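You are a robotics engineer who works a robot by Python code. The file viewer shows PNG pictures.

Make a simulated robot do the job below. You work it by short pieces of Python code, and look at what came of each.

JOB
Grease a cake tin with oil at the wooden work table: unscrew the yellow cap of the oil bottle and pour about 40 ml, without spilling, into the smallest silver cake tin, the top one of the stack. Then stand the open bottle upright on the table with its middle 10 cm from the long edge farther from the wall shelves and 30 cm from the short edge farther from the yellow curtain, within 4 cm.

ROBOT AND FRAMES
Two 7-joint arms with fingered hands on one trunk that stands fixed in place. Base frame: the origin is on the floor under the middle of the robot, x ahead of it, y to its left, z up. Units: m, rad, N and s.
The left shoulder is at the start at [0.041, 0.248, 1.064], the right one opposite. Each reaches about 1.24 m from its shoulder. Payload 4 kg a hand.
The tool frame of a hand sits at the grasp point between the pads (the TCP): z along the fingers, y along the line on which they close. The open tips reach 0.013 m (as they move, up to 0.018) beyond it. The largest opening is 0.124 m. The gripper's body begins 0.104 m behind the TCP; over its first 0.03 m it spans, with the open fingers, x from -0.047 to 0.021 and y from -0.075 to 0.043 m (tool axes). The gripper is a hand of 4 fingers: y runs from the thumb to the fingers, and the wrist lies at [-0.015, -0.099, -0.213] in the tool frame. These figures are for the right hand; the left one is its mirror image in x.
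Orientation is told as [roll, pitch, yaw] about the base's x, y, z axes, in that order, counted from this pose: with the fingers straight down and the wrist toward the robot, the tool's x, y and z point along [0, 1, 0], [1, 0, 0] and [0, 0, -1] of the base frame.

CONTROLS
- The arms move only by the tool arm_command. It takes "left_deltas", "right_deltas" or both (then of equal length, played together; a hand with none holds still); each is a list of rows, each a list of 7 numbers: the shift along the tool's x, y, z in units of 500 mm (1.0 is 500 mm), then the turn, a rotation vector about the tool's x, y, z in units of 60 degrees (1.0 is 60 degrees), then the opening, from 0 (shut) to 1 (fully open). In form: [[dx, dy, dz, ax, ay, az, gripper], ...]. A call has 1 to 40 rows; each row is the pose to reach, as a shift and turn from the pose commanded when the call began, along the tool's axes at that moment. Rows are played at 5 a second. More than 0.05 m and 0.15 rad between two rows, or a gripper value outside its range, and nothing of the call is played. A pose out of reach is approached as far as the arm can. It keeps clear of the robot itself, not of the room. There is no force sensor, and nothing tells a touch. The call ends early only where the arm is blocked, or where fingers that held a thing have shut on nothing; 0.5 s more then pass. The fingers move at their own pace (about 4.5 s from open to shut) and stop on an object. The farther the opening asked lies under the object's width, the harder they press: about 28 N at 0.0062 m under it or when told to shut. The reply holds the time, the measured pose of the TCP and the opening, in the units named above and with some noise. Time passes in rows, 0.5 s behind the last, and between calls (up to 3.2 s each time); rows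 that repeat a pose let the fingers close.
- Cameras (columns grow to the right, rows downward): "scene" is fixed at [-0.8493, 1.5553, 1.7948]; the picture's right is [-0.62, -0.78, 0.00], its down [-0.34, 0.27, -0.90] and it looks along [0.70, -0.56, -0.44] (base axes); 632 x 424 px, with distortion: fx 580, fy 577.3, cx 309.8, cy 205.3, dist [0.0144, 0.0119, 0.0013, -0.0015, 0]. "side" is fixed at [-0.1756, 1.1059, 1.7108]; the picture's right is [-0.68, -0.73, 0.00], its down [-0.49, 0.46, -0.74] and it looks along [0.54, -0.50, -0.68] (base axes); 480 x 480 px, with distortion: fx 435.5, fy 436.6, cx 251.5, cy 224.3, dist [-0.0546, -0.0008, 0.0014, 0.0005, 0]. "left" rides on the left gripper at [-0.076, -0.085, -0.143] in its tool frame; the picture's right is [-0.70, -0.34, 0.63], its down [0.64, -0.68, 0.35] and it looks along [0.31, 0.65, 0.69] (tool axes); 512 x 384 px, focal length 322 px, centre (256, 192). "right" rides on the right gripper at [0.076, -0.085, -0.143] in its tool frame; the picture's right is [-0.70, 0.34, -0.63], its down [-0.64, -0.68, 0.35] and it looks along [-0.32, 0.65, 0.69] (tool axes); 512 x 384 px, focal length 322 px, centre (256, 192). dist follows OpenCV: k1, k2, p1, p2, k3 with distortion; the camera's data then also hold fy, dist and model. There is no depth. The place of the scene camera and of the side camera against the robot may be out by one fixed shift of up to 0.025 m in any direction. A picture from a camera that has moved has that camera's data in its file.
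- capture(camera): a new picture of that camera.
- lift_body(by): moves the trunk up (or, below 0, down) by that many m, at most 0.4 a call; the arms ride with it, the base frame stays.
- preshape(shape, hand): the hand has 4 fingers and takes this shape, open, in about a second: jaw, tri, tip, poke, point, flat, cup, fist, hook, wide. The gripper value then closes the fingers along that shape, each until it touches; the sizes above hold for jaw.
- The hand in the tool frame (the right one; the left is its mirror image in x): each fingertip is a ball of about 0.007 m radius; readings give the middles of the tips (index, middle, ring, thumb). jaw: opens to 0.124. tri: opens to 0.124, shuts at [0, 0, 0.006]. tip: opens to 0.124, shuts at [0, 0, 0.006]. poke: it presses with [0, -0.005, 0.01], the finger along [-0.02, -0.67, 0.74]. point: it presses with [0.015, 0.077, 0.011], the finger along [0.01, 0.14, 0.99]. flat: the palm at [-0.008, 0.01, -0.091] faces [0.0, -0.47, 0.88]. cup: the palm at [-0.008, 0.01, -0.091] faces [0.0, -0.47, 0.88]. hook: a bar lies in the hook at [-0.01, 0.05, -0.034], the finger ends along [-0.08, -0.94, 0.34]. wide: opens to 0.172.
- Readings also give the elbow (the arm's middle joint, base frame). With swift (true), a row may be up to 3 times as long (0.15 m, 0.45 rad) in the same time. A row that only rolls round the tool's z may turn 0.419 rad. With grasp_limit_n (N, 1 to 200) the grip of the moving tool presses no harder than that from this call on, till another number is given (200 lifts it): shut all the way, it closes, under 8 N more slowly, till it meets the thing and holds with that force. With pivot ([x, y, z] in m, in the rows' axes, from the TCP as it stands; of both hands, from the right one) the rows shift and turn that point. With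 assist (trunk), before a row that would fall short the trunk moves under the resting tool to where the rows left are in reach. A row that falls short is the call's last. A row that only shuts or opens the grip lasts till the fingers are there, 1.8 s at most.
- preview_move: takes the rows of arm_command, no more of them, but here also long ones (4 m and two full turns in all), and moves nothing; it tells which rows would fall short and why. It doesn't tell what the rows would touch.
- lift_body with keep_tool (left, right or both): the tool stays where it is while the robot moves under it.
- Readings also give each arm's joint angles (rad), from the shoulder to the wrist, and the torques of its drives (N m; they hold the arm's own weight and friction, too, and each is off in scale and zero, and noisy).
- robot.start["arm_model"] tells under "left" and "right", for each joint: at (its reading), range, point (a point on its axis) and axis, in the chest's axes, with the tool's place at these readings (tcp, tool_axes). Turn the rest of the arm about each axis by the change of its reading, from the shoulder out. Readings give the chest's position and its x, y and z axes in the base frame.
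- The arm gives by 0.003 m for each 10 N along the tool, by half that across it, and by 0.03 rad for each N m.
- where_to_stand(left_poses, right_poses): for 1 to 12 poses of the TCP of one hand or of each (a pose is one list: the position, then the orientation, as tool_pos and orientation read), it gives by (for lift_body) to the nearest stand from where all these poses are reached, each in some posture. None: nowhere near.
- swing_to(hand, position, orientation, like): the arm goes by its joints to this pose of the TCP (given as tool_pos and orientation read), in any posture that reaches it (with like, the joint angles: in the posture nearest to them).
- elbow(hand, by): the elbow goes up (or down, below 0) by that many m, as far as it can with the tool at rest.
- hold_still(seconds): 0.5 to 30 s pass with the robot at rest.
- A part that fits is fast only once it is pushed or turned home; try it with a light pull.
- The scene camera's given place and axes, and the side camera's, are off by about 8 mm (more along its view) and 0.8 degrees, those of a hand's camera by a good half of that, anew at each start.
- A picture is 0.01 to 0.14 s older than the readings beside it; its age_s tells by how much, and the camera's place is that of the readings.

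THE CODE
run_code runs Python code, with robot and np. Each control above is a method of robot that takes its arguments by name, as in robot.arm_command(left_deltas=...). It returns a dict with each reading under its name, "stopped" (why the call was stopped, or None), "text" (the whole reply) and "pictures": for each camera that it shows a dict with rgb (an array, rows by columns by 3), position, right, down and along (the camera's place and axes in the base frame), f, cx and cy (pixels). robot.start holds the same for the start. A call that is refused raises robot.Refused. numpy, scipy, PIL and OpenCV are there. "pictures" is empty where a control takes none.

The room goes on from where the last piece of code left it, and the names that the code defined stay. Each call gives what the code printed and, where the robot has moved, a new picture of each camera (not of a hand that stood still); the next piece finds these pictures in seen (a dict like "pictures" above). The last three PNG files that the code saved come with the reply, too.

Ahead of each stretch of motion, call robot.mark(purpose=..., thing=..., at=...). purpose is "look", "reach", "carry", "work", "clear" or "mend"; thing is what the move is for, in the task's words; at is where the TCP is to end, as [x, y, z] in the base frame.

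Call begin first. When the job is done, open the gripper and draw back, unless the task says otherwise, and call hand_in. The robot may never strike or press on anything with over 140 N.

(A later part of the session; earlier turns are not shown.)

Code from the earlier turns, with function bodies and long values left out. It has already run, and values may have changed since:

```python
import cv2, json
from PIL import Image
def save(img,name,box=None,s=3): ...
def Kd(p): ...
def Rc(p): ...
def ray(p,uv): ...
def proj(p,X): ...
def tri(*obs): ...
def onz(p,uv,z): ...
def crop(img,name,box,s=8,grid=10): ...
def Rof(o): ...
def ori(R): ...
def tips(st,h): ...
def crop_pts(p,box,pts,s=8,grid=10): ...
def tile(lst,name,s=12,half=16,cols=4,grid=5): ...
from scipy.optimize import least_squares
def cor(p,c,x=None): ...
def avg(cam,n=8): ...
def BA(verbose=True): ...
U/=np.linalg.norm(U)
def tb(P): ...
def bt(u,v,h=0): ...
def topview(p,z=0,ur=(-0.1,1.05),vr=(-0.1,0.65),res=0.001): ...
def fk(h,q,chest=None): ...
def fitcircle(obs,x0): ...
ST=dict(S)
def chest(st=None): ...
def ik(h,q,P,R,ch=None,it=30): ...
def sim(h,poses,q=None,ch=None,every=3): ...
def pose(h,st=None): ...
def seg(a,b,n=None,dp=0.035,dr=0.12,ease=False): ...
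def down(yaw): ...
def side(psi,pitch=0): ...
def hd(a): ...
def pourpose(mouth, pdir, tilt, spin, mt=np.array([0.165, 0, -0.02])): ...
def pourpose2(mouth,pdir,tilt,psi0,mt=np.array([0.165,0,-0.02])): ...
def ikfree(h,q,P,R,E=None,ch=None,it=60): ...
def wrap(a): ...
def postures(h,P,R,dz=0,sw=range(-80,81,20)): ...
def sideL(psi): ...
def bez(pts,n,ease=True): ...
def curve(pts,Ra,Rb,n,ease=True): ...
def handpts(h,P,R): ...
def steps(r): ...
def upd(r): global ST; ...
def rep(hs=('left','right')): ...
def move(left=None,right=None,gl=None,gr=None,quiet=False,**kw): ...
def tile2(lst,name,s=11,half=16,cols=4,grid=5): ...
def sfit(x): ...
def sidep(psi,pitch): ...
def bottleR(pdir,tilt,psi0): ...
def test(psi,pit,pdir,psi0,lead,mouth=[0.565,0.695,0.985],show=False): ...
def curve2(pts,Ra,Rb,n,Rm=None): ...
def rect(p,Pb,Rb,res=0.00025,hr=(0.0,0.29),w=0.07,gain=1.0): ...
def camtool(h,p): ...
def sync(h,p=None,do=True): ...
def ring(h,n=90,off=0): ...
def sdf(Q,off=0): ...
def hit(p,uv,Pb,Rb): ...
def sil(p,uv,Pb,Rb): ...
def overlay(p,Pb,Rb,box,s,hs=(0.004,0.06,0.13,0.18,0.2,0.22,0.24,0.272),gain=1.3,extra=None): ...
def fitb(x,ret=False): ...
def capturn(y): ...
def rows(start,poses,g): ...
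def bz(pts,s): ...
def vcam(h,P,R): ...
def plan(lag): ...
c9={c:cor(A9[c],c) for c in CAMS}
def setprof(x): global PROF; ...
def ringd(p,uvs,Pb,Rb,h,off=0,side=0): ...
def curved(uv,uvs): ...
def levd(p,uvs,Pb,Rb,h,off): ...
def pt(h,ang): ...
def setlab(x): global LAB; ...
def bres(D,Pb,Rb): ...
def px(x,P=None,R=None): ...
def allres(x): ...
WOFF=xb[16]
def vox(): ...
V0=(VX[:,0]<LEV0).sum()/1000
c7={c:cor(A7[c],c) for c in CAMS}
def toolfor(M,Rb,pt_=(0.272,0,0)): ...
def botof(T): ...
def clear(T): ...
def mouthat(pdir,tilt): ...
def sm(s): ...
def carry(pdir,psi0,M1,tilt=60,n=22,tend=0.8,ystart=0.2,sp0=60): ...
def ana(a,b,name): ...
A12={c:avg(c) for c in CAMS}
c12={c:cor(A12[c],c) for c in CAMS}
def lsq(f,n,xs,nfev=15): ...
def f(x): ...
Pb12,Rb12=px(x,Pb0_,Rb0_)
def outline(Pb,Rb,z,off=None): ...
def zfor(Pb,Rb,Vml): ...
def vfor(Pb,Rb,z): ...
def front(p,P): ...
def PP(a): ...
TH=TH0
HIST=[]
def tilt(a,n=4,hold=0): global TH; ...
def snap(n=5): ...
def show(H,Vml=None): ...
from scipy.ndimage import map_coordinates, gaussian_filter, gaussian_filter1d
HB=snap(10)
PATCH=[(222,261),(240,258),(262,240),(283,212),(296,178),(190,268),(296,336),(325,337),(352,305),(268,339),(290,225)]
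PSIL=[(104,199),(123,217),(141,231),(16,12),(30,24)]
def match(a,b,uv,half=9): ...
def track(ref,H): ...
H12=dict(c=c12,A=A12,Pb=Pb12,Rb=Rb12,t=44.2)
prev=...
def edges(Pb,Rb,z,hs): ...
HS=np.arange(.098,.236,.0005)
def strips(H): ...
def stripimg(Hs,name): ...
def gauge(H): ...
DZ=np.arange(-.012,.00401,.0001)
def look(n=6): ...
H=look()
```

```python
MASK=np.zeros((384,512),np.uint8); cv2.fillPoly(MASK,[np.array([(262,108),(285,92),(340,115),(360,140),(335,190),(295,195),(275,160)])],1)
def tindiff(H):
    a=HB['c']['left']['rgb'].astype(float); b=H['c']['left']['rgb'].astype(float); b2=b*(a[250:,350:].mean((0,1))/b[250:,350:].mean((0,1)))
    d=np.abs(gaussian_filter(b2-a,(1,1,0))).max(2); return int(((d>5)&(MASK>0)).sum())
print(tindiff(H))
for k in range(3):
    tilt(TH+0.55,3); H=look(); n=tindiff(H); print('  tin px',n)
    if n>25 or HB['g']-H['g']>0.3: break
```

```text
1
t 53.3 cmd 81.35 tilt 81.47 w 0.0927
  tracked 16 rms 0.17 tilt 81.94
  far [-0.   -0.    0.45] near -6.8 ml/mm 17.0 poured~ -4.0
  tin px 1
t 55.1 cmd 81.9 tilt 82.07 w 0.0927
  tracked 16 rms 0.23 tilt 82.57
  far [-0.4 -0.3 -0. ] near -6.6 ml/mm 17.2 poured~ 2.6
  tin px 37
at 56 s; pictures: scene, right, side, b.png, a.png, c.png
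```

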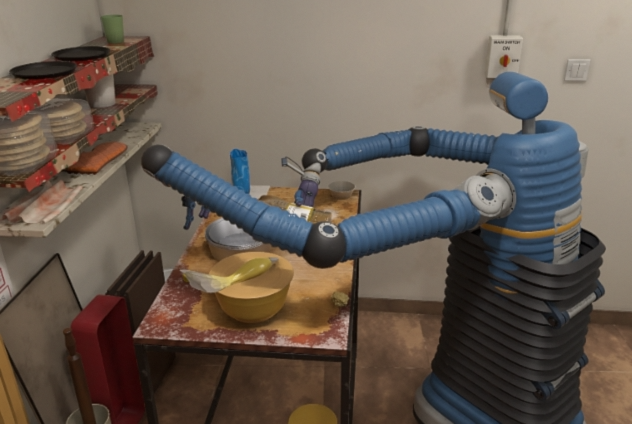

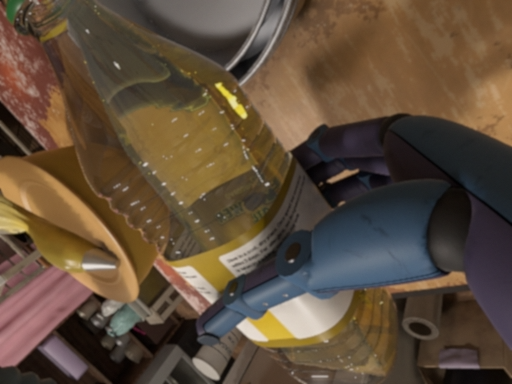

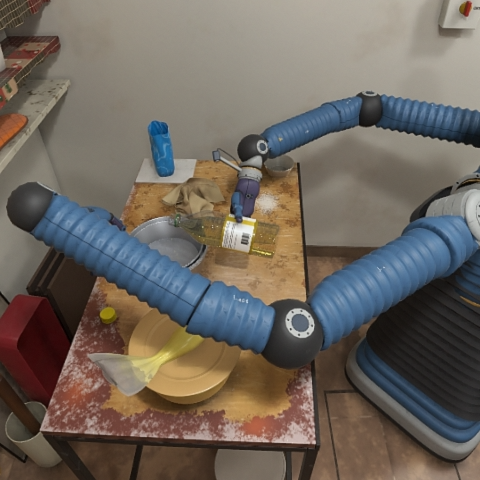

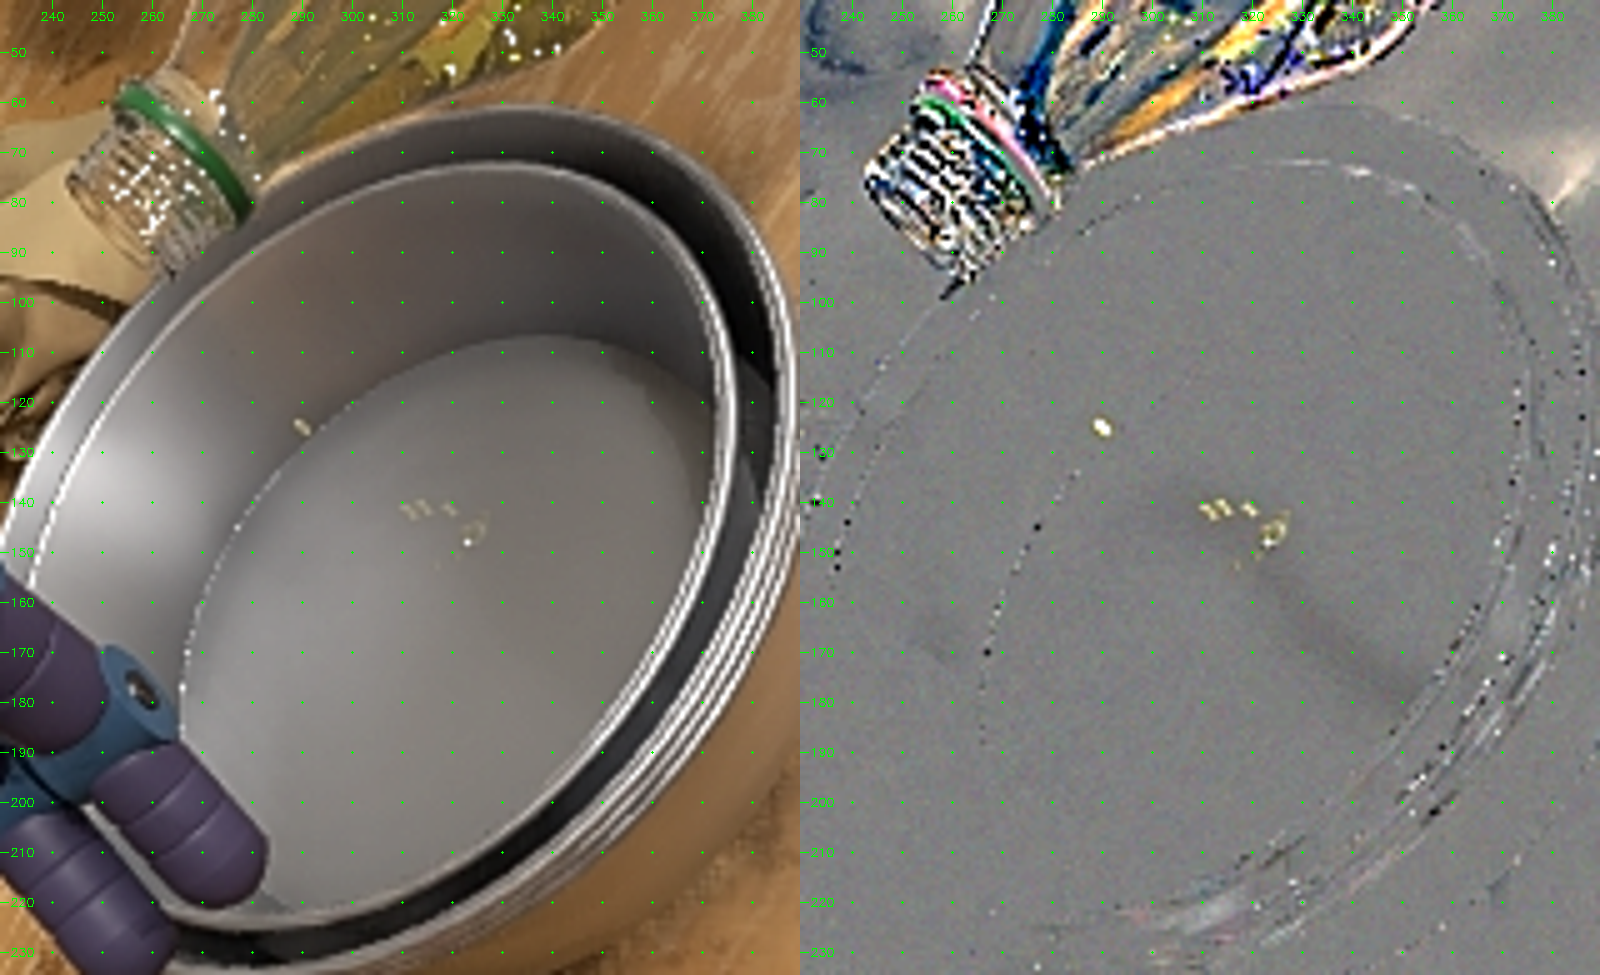

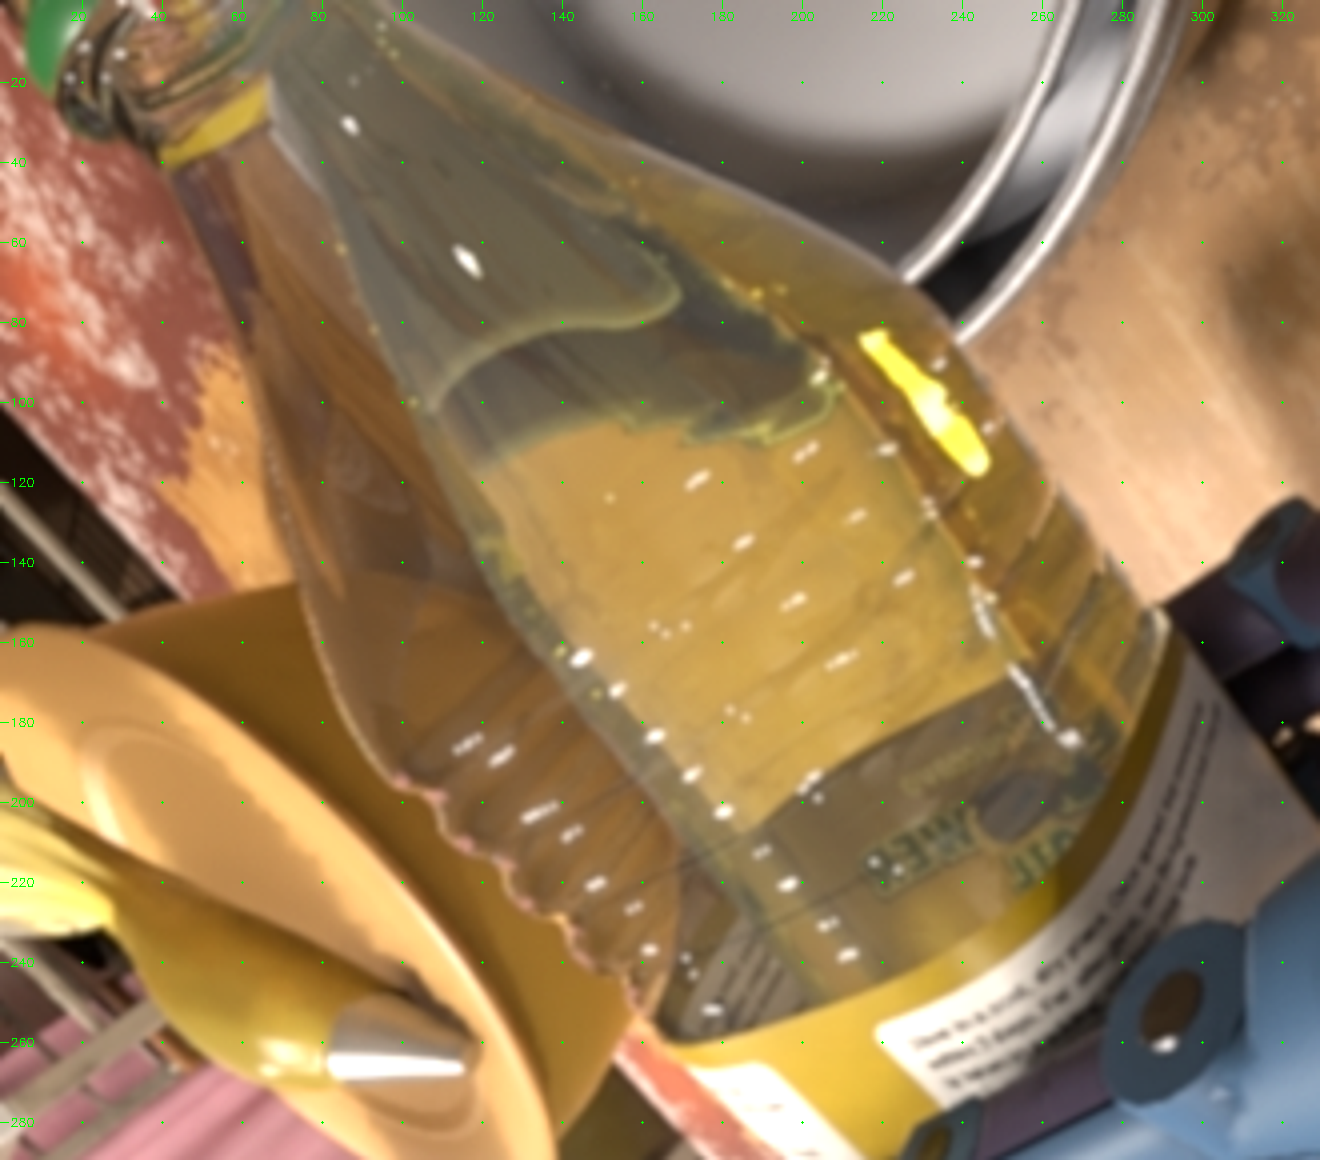

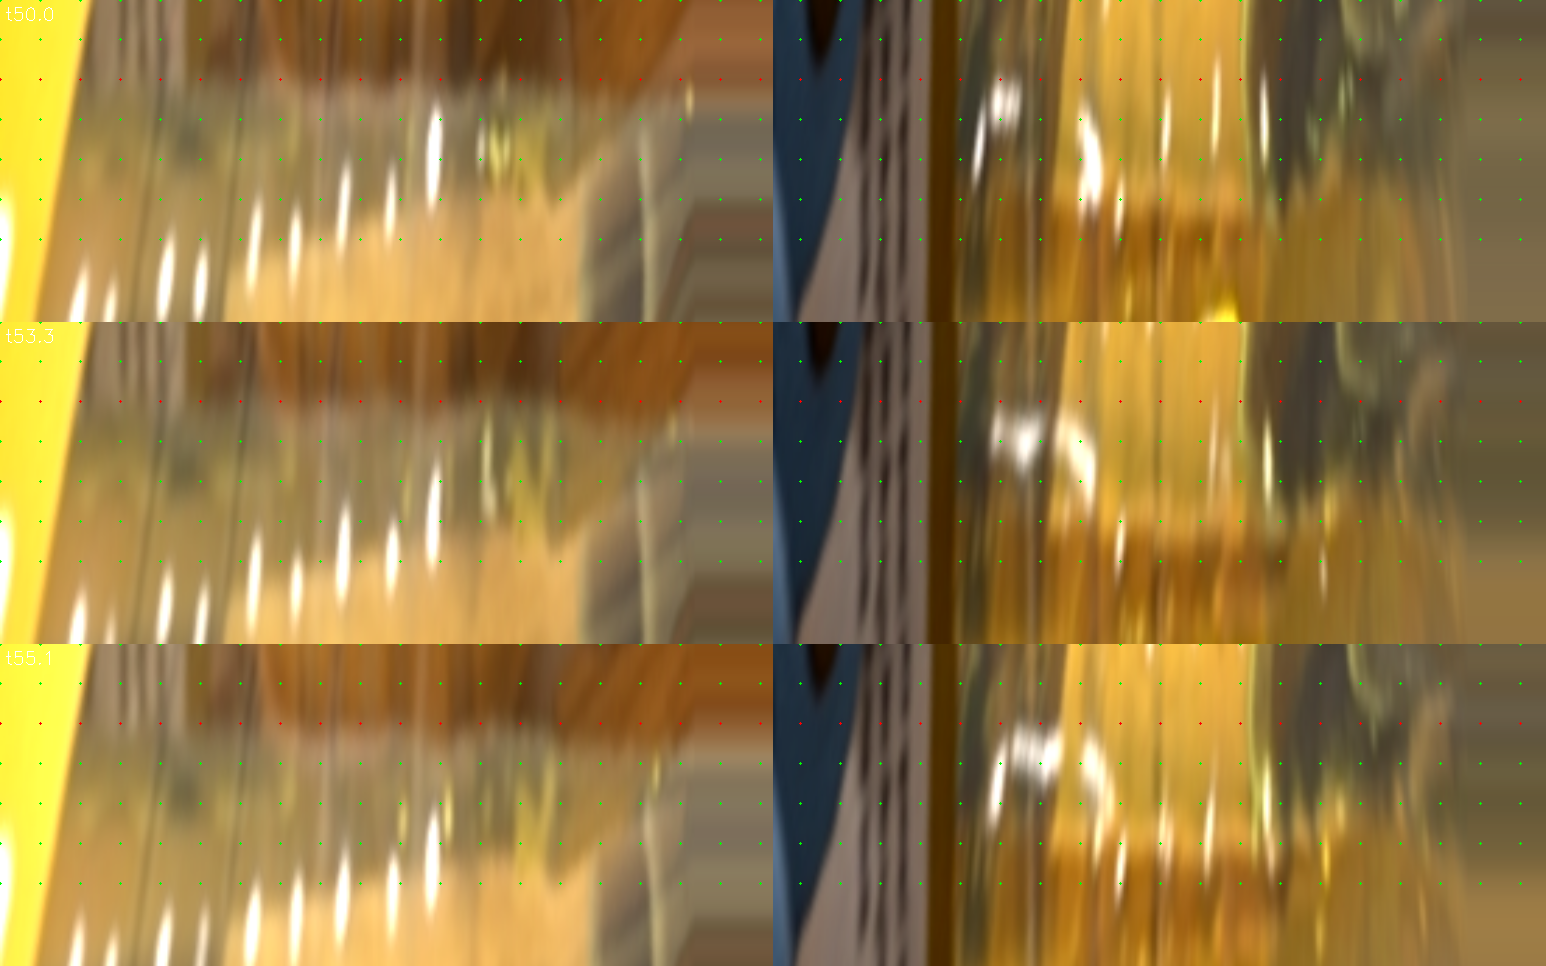

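```python
tilt(TH+0.6,3); H=look(); print('  tin px',tindiff(H))
```

```text
t 56.2 cmd 82.5 tilt 82.65 w 0.0927
  tracked 16 rms 0.36 tilt 83.22
  far [-0.25 -0.5  -0.1 ] near -7.0 ml/mm 17.4 poured~ 3.5
  tin px 247
at 59 s; pictures: scene, side, b.png, a.png, c.png
```

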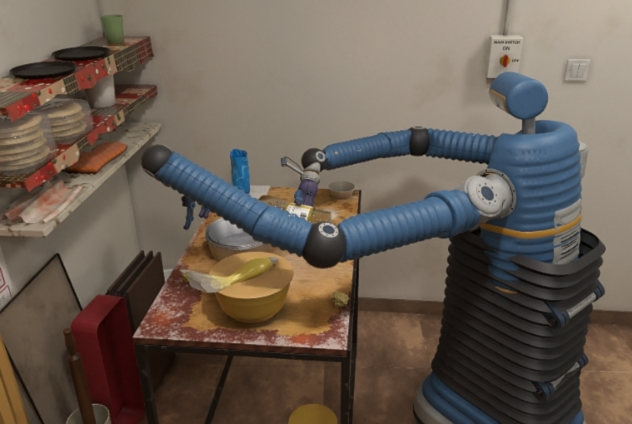

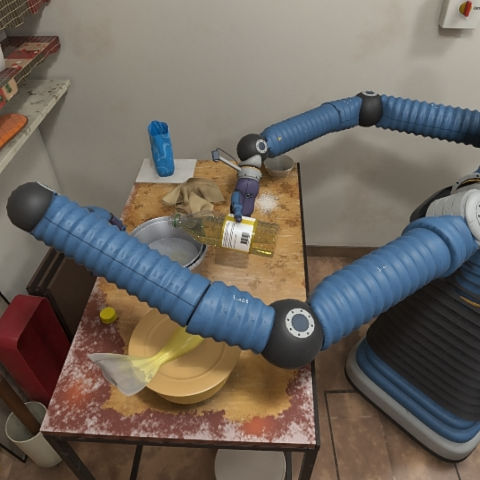

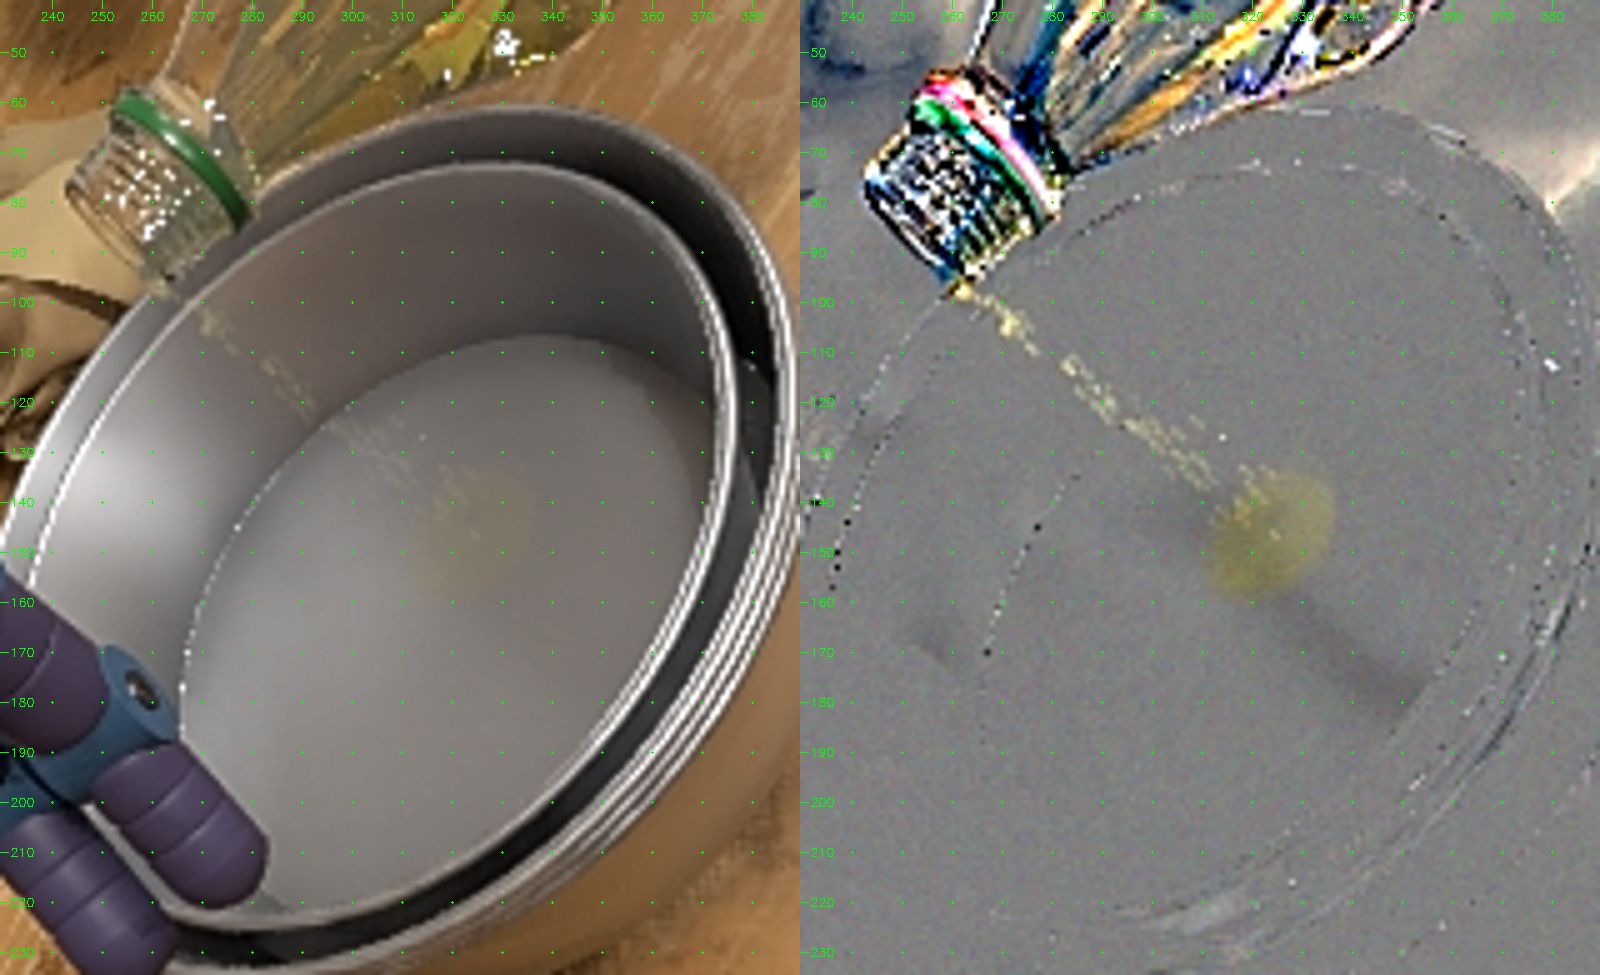

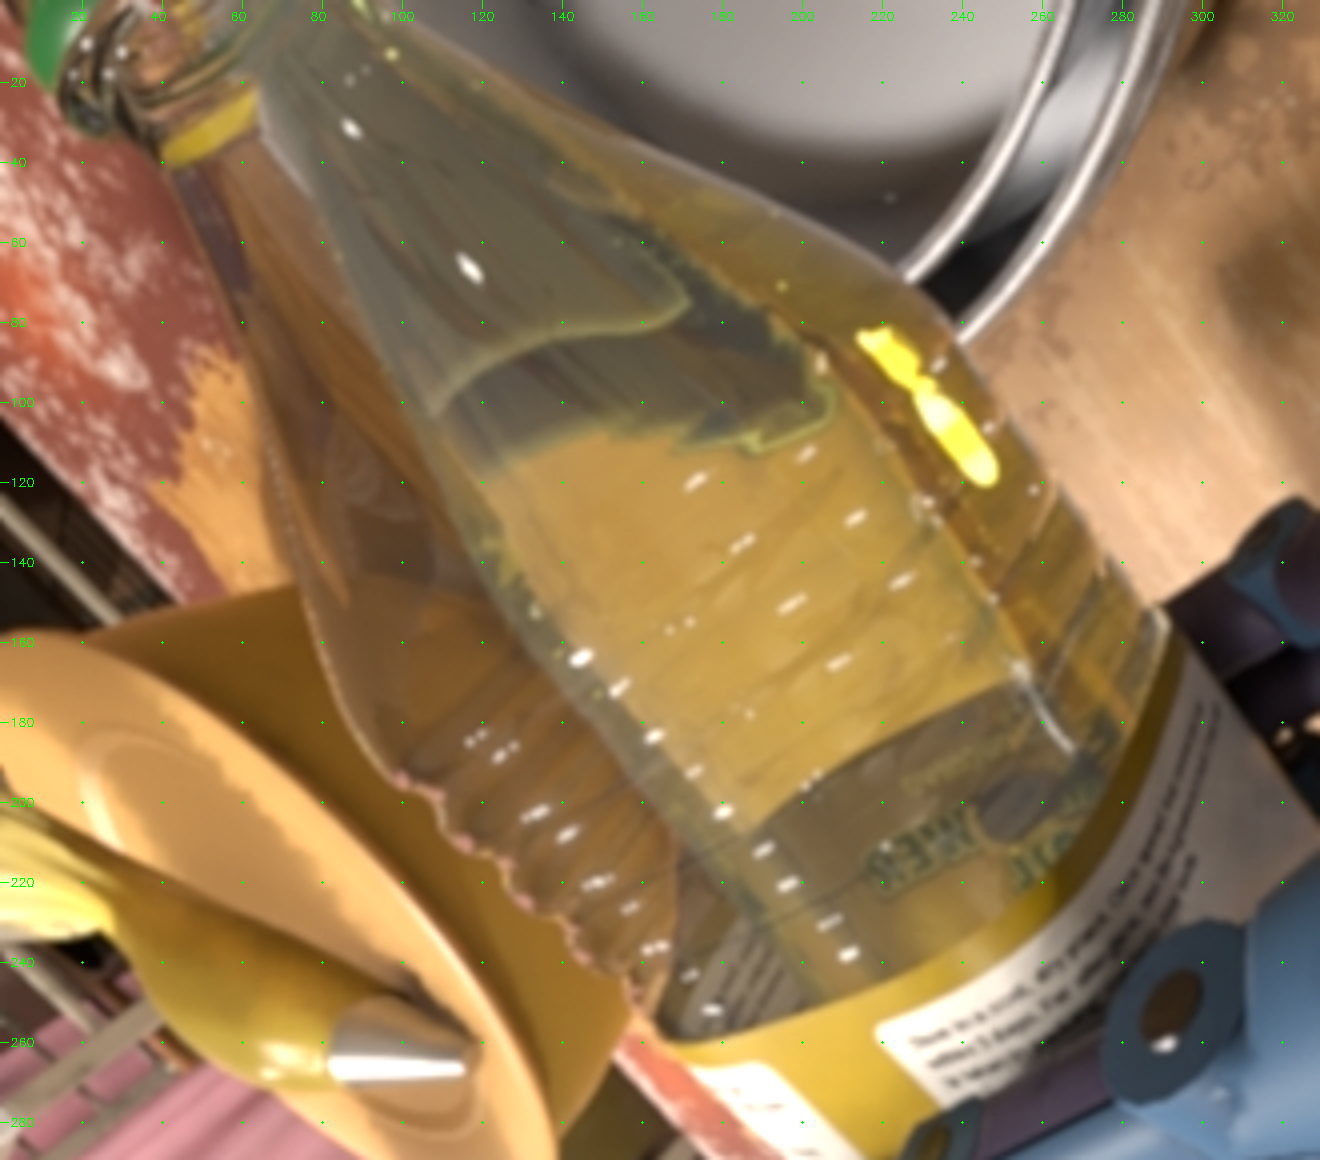

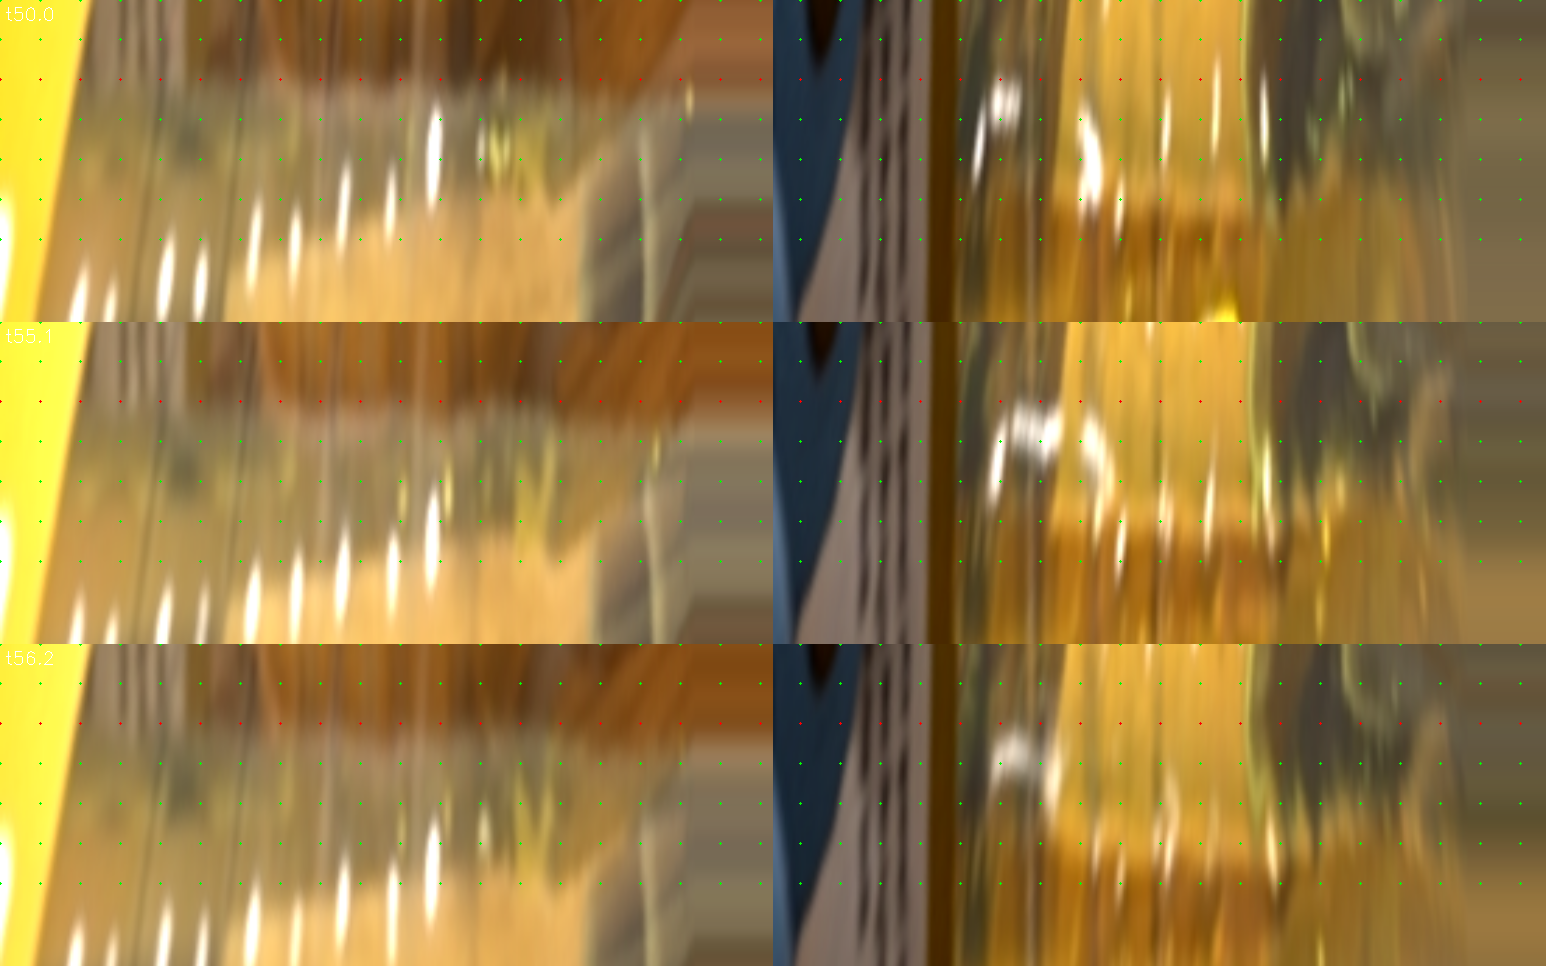

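```python
r1=robot.capture(camera='left'); print(r1['text'],r1['taken'])
H=look(8); r1=robot.capture(camera='left'); print(r1['text'],r1['taken'])
bot=fitcircle([(HB['c']['left'],[(266.3,180),(269,162),(277,145),(294,125),(315,111),(338,106.5),(358,111)]),(c7['left'],[(463,33.8),(430,39),(508,62),(495,42),(378,84)]),(c9['left'],[(188,135),(210,98),(250,73.5)])],[.58,.72,.85,.08]); print(bot)
ZB=bot[0][2]
def puddle(H,name=None):
    g=np.arange(-.1,.1,.0005); G=np.stack([*np.meshgrid(bot[0][0]+g,bot[0][1]-g),np.full((400,400),ZB)],-1)
    uv=proj(HB['c']['left'],G.reshape(-1,3)).reshape(400,400,2).astype(np.float32)
    def yel(im):
        im=gaussian_filter(im.astype(float),(.8,.8,0)); y=np.log(im[...,1]+1)-np.log(im[...,2]+1); return y-np.median(y[85:100,320:345])
    d=yel(H['c']['left']['rgb'])-yel(HB['c']['left']['rgb']); D=gaussian_filter(cv2.remap(d.astype(np.float32),uv[...,0],uv[...,1],cv2.INTER_LINEAR),2)
    rr=np.hypot(*np.meshgrid(g,g)); pk=np.percentile(D[rr<.07],98); m=((D>pk/2)&(rr<.085)).astype(np.uint8)
    m=cv2.morphologyEx(m,cv2.MORPH_OPEN,cv2.getStructuringElement(cv2.MORPH_ELLIPSE,(31,31)))
    H['area']=m.sum()*.0025; print('  puddle cm2',round(H['area'],1),'pk',round(float(pk),3))
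    im=np.clip(60+D*1200,0,255).astype(np.uint8); im=np.dstack([im]*3); im[np.abs(rr-bot[0][3])<.0004]=(255,0,0); im[cv2.Canny(m*255,50,100)>0]=(0,255,0)
    if name: save(im,name,None,2)
puddle(H,'a.png')
```

```text
taken 
t 56.2 cmd 82.5 tilt 82.65 w 0.0927
  tracked 16 rms 0.36 tilt 83.23
  far [-0.65 -0.9  -0.6 ] near -7.3 ml/mm 17.4 poured~ 11.0
taken 
(array([0.58422101, 0.71922642, 0.85692168, 0.07985336]), np.float64(0.0014122771943830188))
  puddle cm2 56.7 pk 0.106
at 69 s; pictures: b.png, c.png, a.png
```

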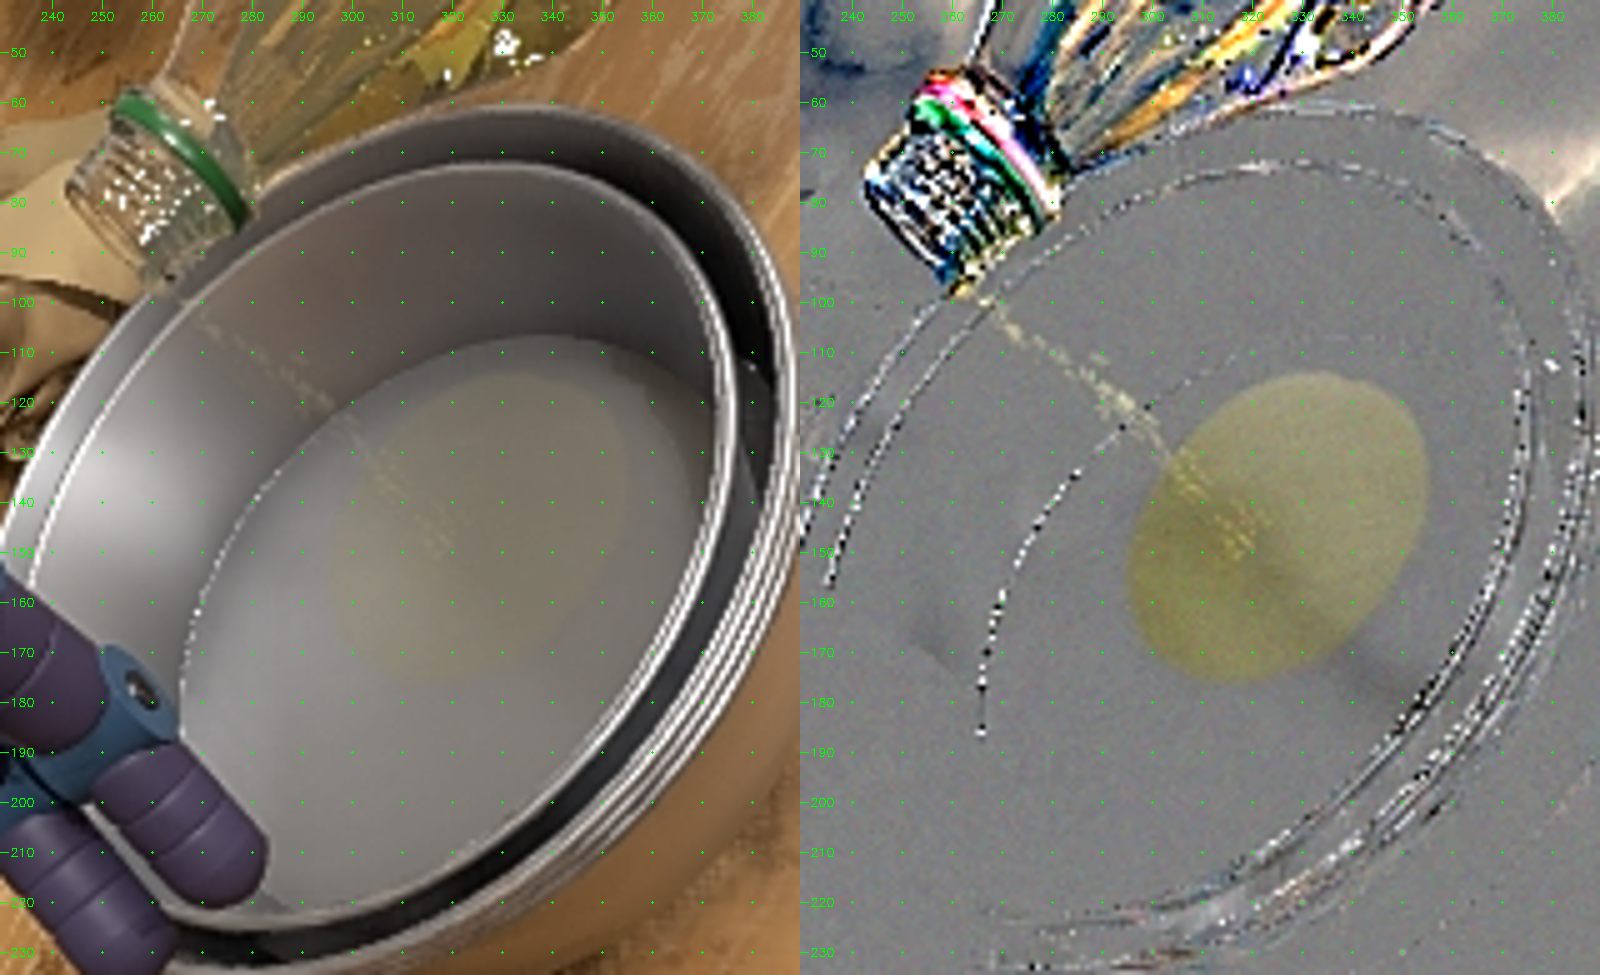

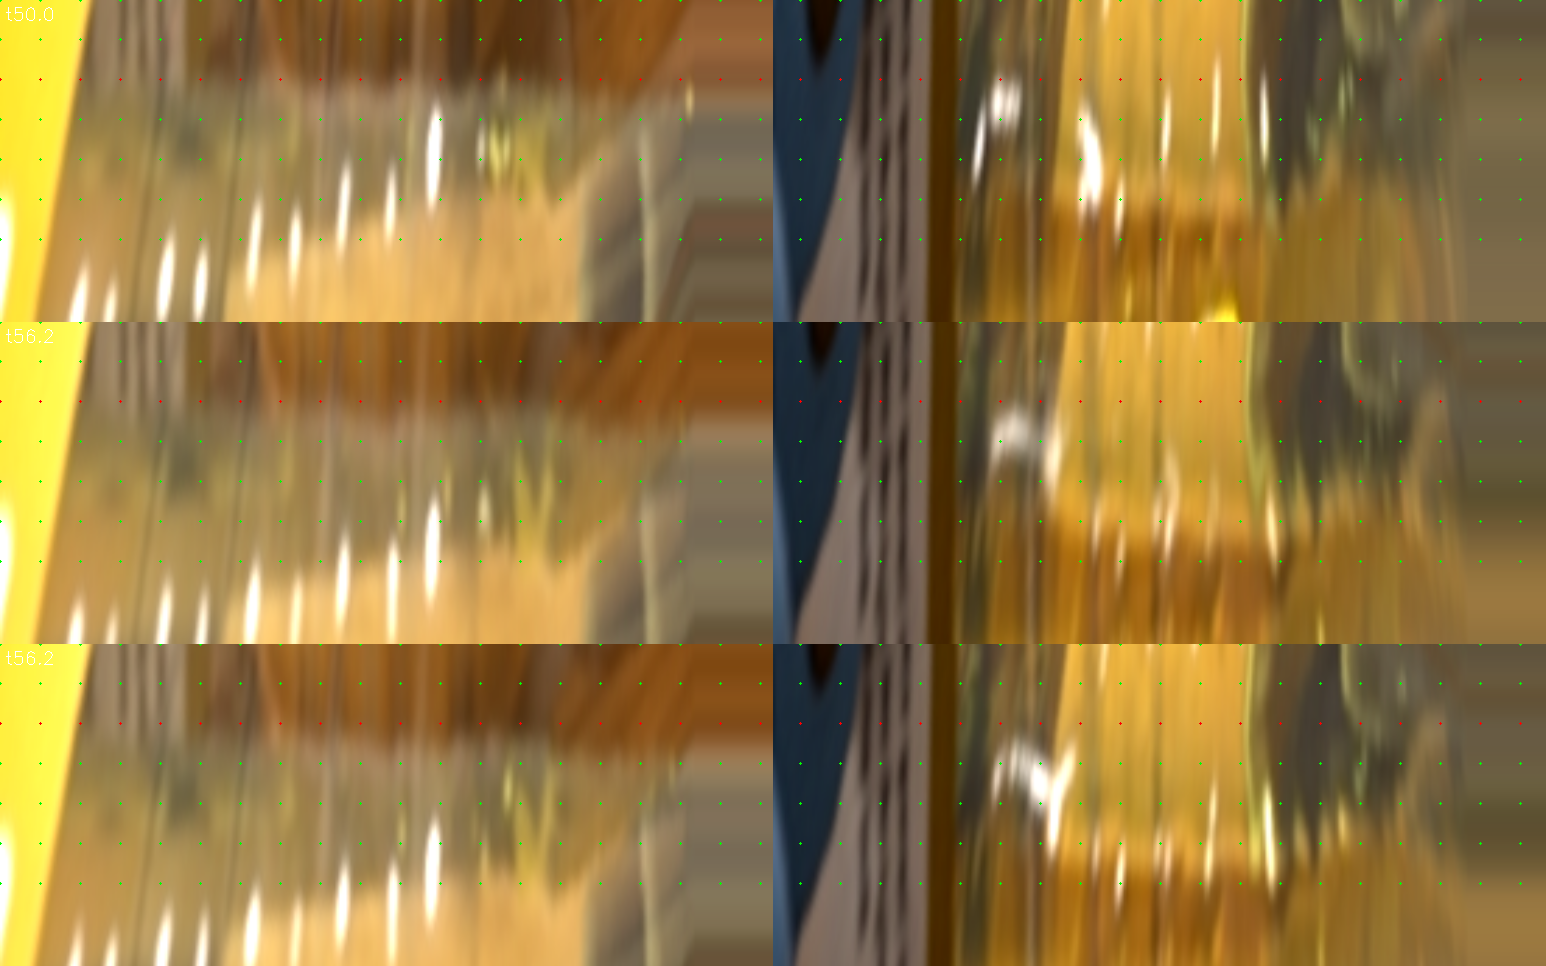

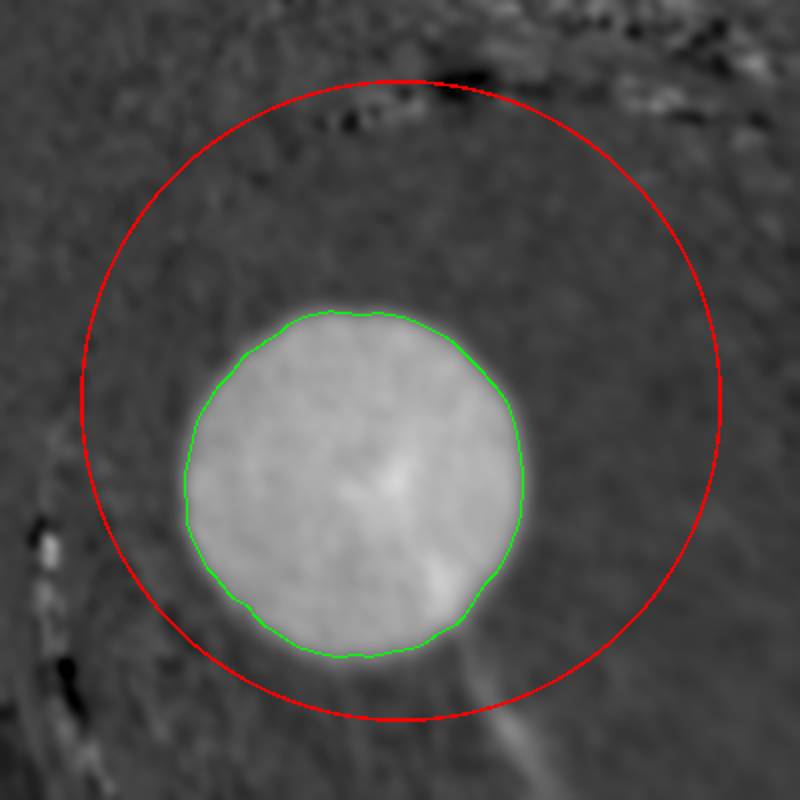

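```python
def gauge2(H):
    if 'st' not in H: H['st']=strips(H)
    F,N=H['st']
    f=gaussian_filter(np.log(np.maximum(F[...,1],0)+5)-np.log(np.maximum(F[...,0],0)+5),(4,3)); g=-np.gradient(f,axis=0)
    e=DZ[60:-8][np.argmax(g[60:-8],0)]
    far=1000*np.mean([np.median(e[(HS>a)&(HS<b)]) for a,b in[(.148,.165),(.165,.182),(.182,.2)]])
    f=gaussian_filter(N[...,1],(4,4)); g=np.gradient(f,axis=0); e=DZ[3:62][np.argmax(g[3:62],0)]
    near=1000*np.median(e[(HS>.153)&(HS<.182)])
    return far,near
G0=np.mean([gauge2(h_) for h_ in HIST[1:7]],0); print('base',G0,[np.round((G0-gauge2(h_))*17.4,1).tolist() for h_ in HIST[1:]])
def quick(n=2):
    A={c:avg(c,n) for c in['right','left']}; c={k:cor(A[k],k) for k in A}
    H=dict(t=ST['time_s'],c=c,A=A,cmd=TH); HIST.append(H); track(HB,H)
    H['v']=(G0-gauge2(H))*17.5; puddle(H); print('t',H['t'],'ml far/near',H['v'].round(1)); return H
robot.mark(purpose='work',thing='oil bottle: pour into the top cake tin',at=[float(x) for x in PP(83)[0]])
RUN=[]
try:
    tilt(TH+0.7,3)
    for k in range(16):
        H=quick(); v=H['v'][0] if abs(H['v'][0]-H['v'][1])>8 else 0.65*H['v'][0]+0.35*H['v'][1]
        RUN.append((H['t'],v)); a=np.array(RUN[-4:])
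        if len(a)>=3:
            pf=np.polyfit(a[:,0]-a[-1,0],a[:,1],1); est=0.5*(pf[1]+v); rate=max(pf[0],0.3); dt=a[-1,0]-a[-2,0]
        else: est,rate,dt=v,3,1.5
        if est+rate*(0.5*dt+0.7)>=39.5 or H['area']>185: break
        upd(robot.hold_still(seconds=1.0))
finally:
    tilt(80.0,4)
H=look(10); puddle(H,'a.png'); print((G0-gauge2(H))*16.6)
```

```text
base [-0.05       -6.71666667] [[0.9, -0.3], [-2.0, 1.5], [0.6, -0.3], [0.6, -0.3], [-3.2, 1.5], [3.2, -2.0], [3.8, 4.9], [11.9, 10.1]]
  tracked 16 rms 0.41 tilt 84.11
  puddle cm2 82.9 pk 0.12
t 69.8 ml far/near [16.9 21.6]
  tracked 16 rms 0.42 tilt 84.08
  puddle cm2 110.3 pk 0.125
t 72.0 ml far/near [27.7 29.5]
  tracked 16 rms 0.45 tilt 84.07
  puddle cm2 132.1 pk 0.123
t 74.2 ml far/near [39.1 36.5]
t 76.6 cmd 80.0 tilt 80.34 w 0.0927
  tracked 16 rms 0.07 tilt 80.88
  far [-2.2 -2.  -2.3] near -9.2 ml/mm 16.7 poured~ 34.8
  puddle cm2 146.6 pk 0.114
[34.86       41.22333333]
at 77 s; pictures: scene, right, side, b.png, c.png, a.png
```

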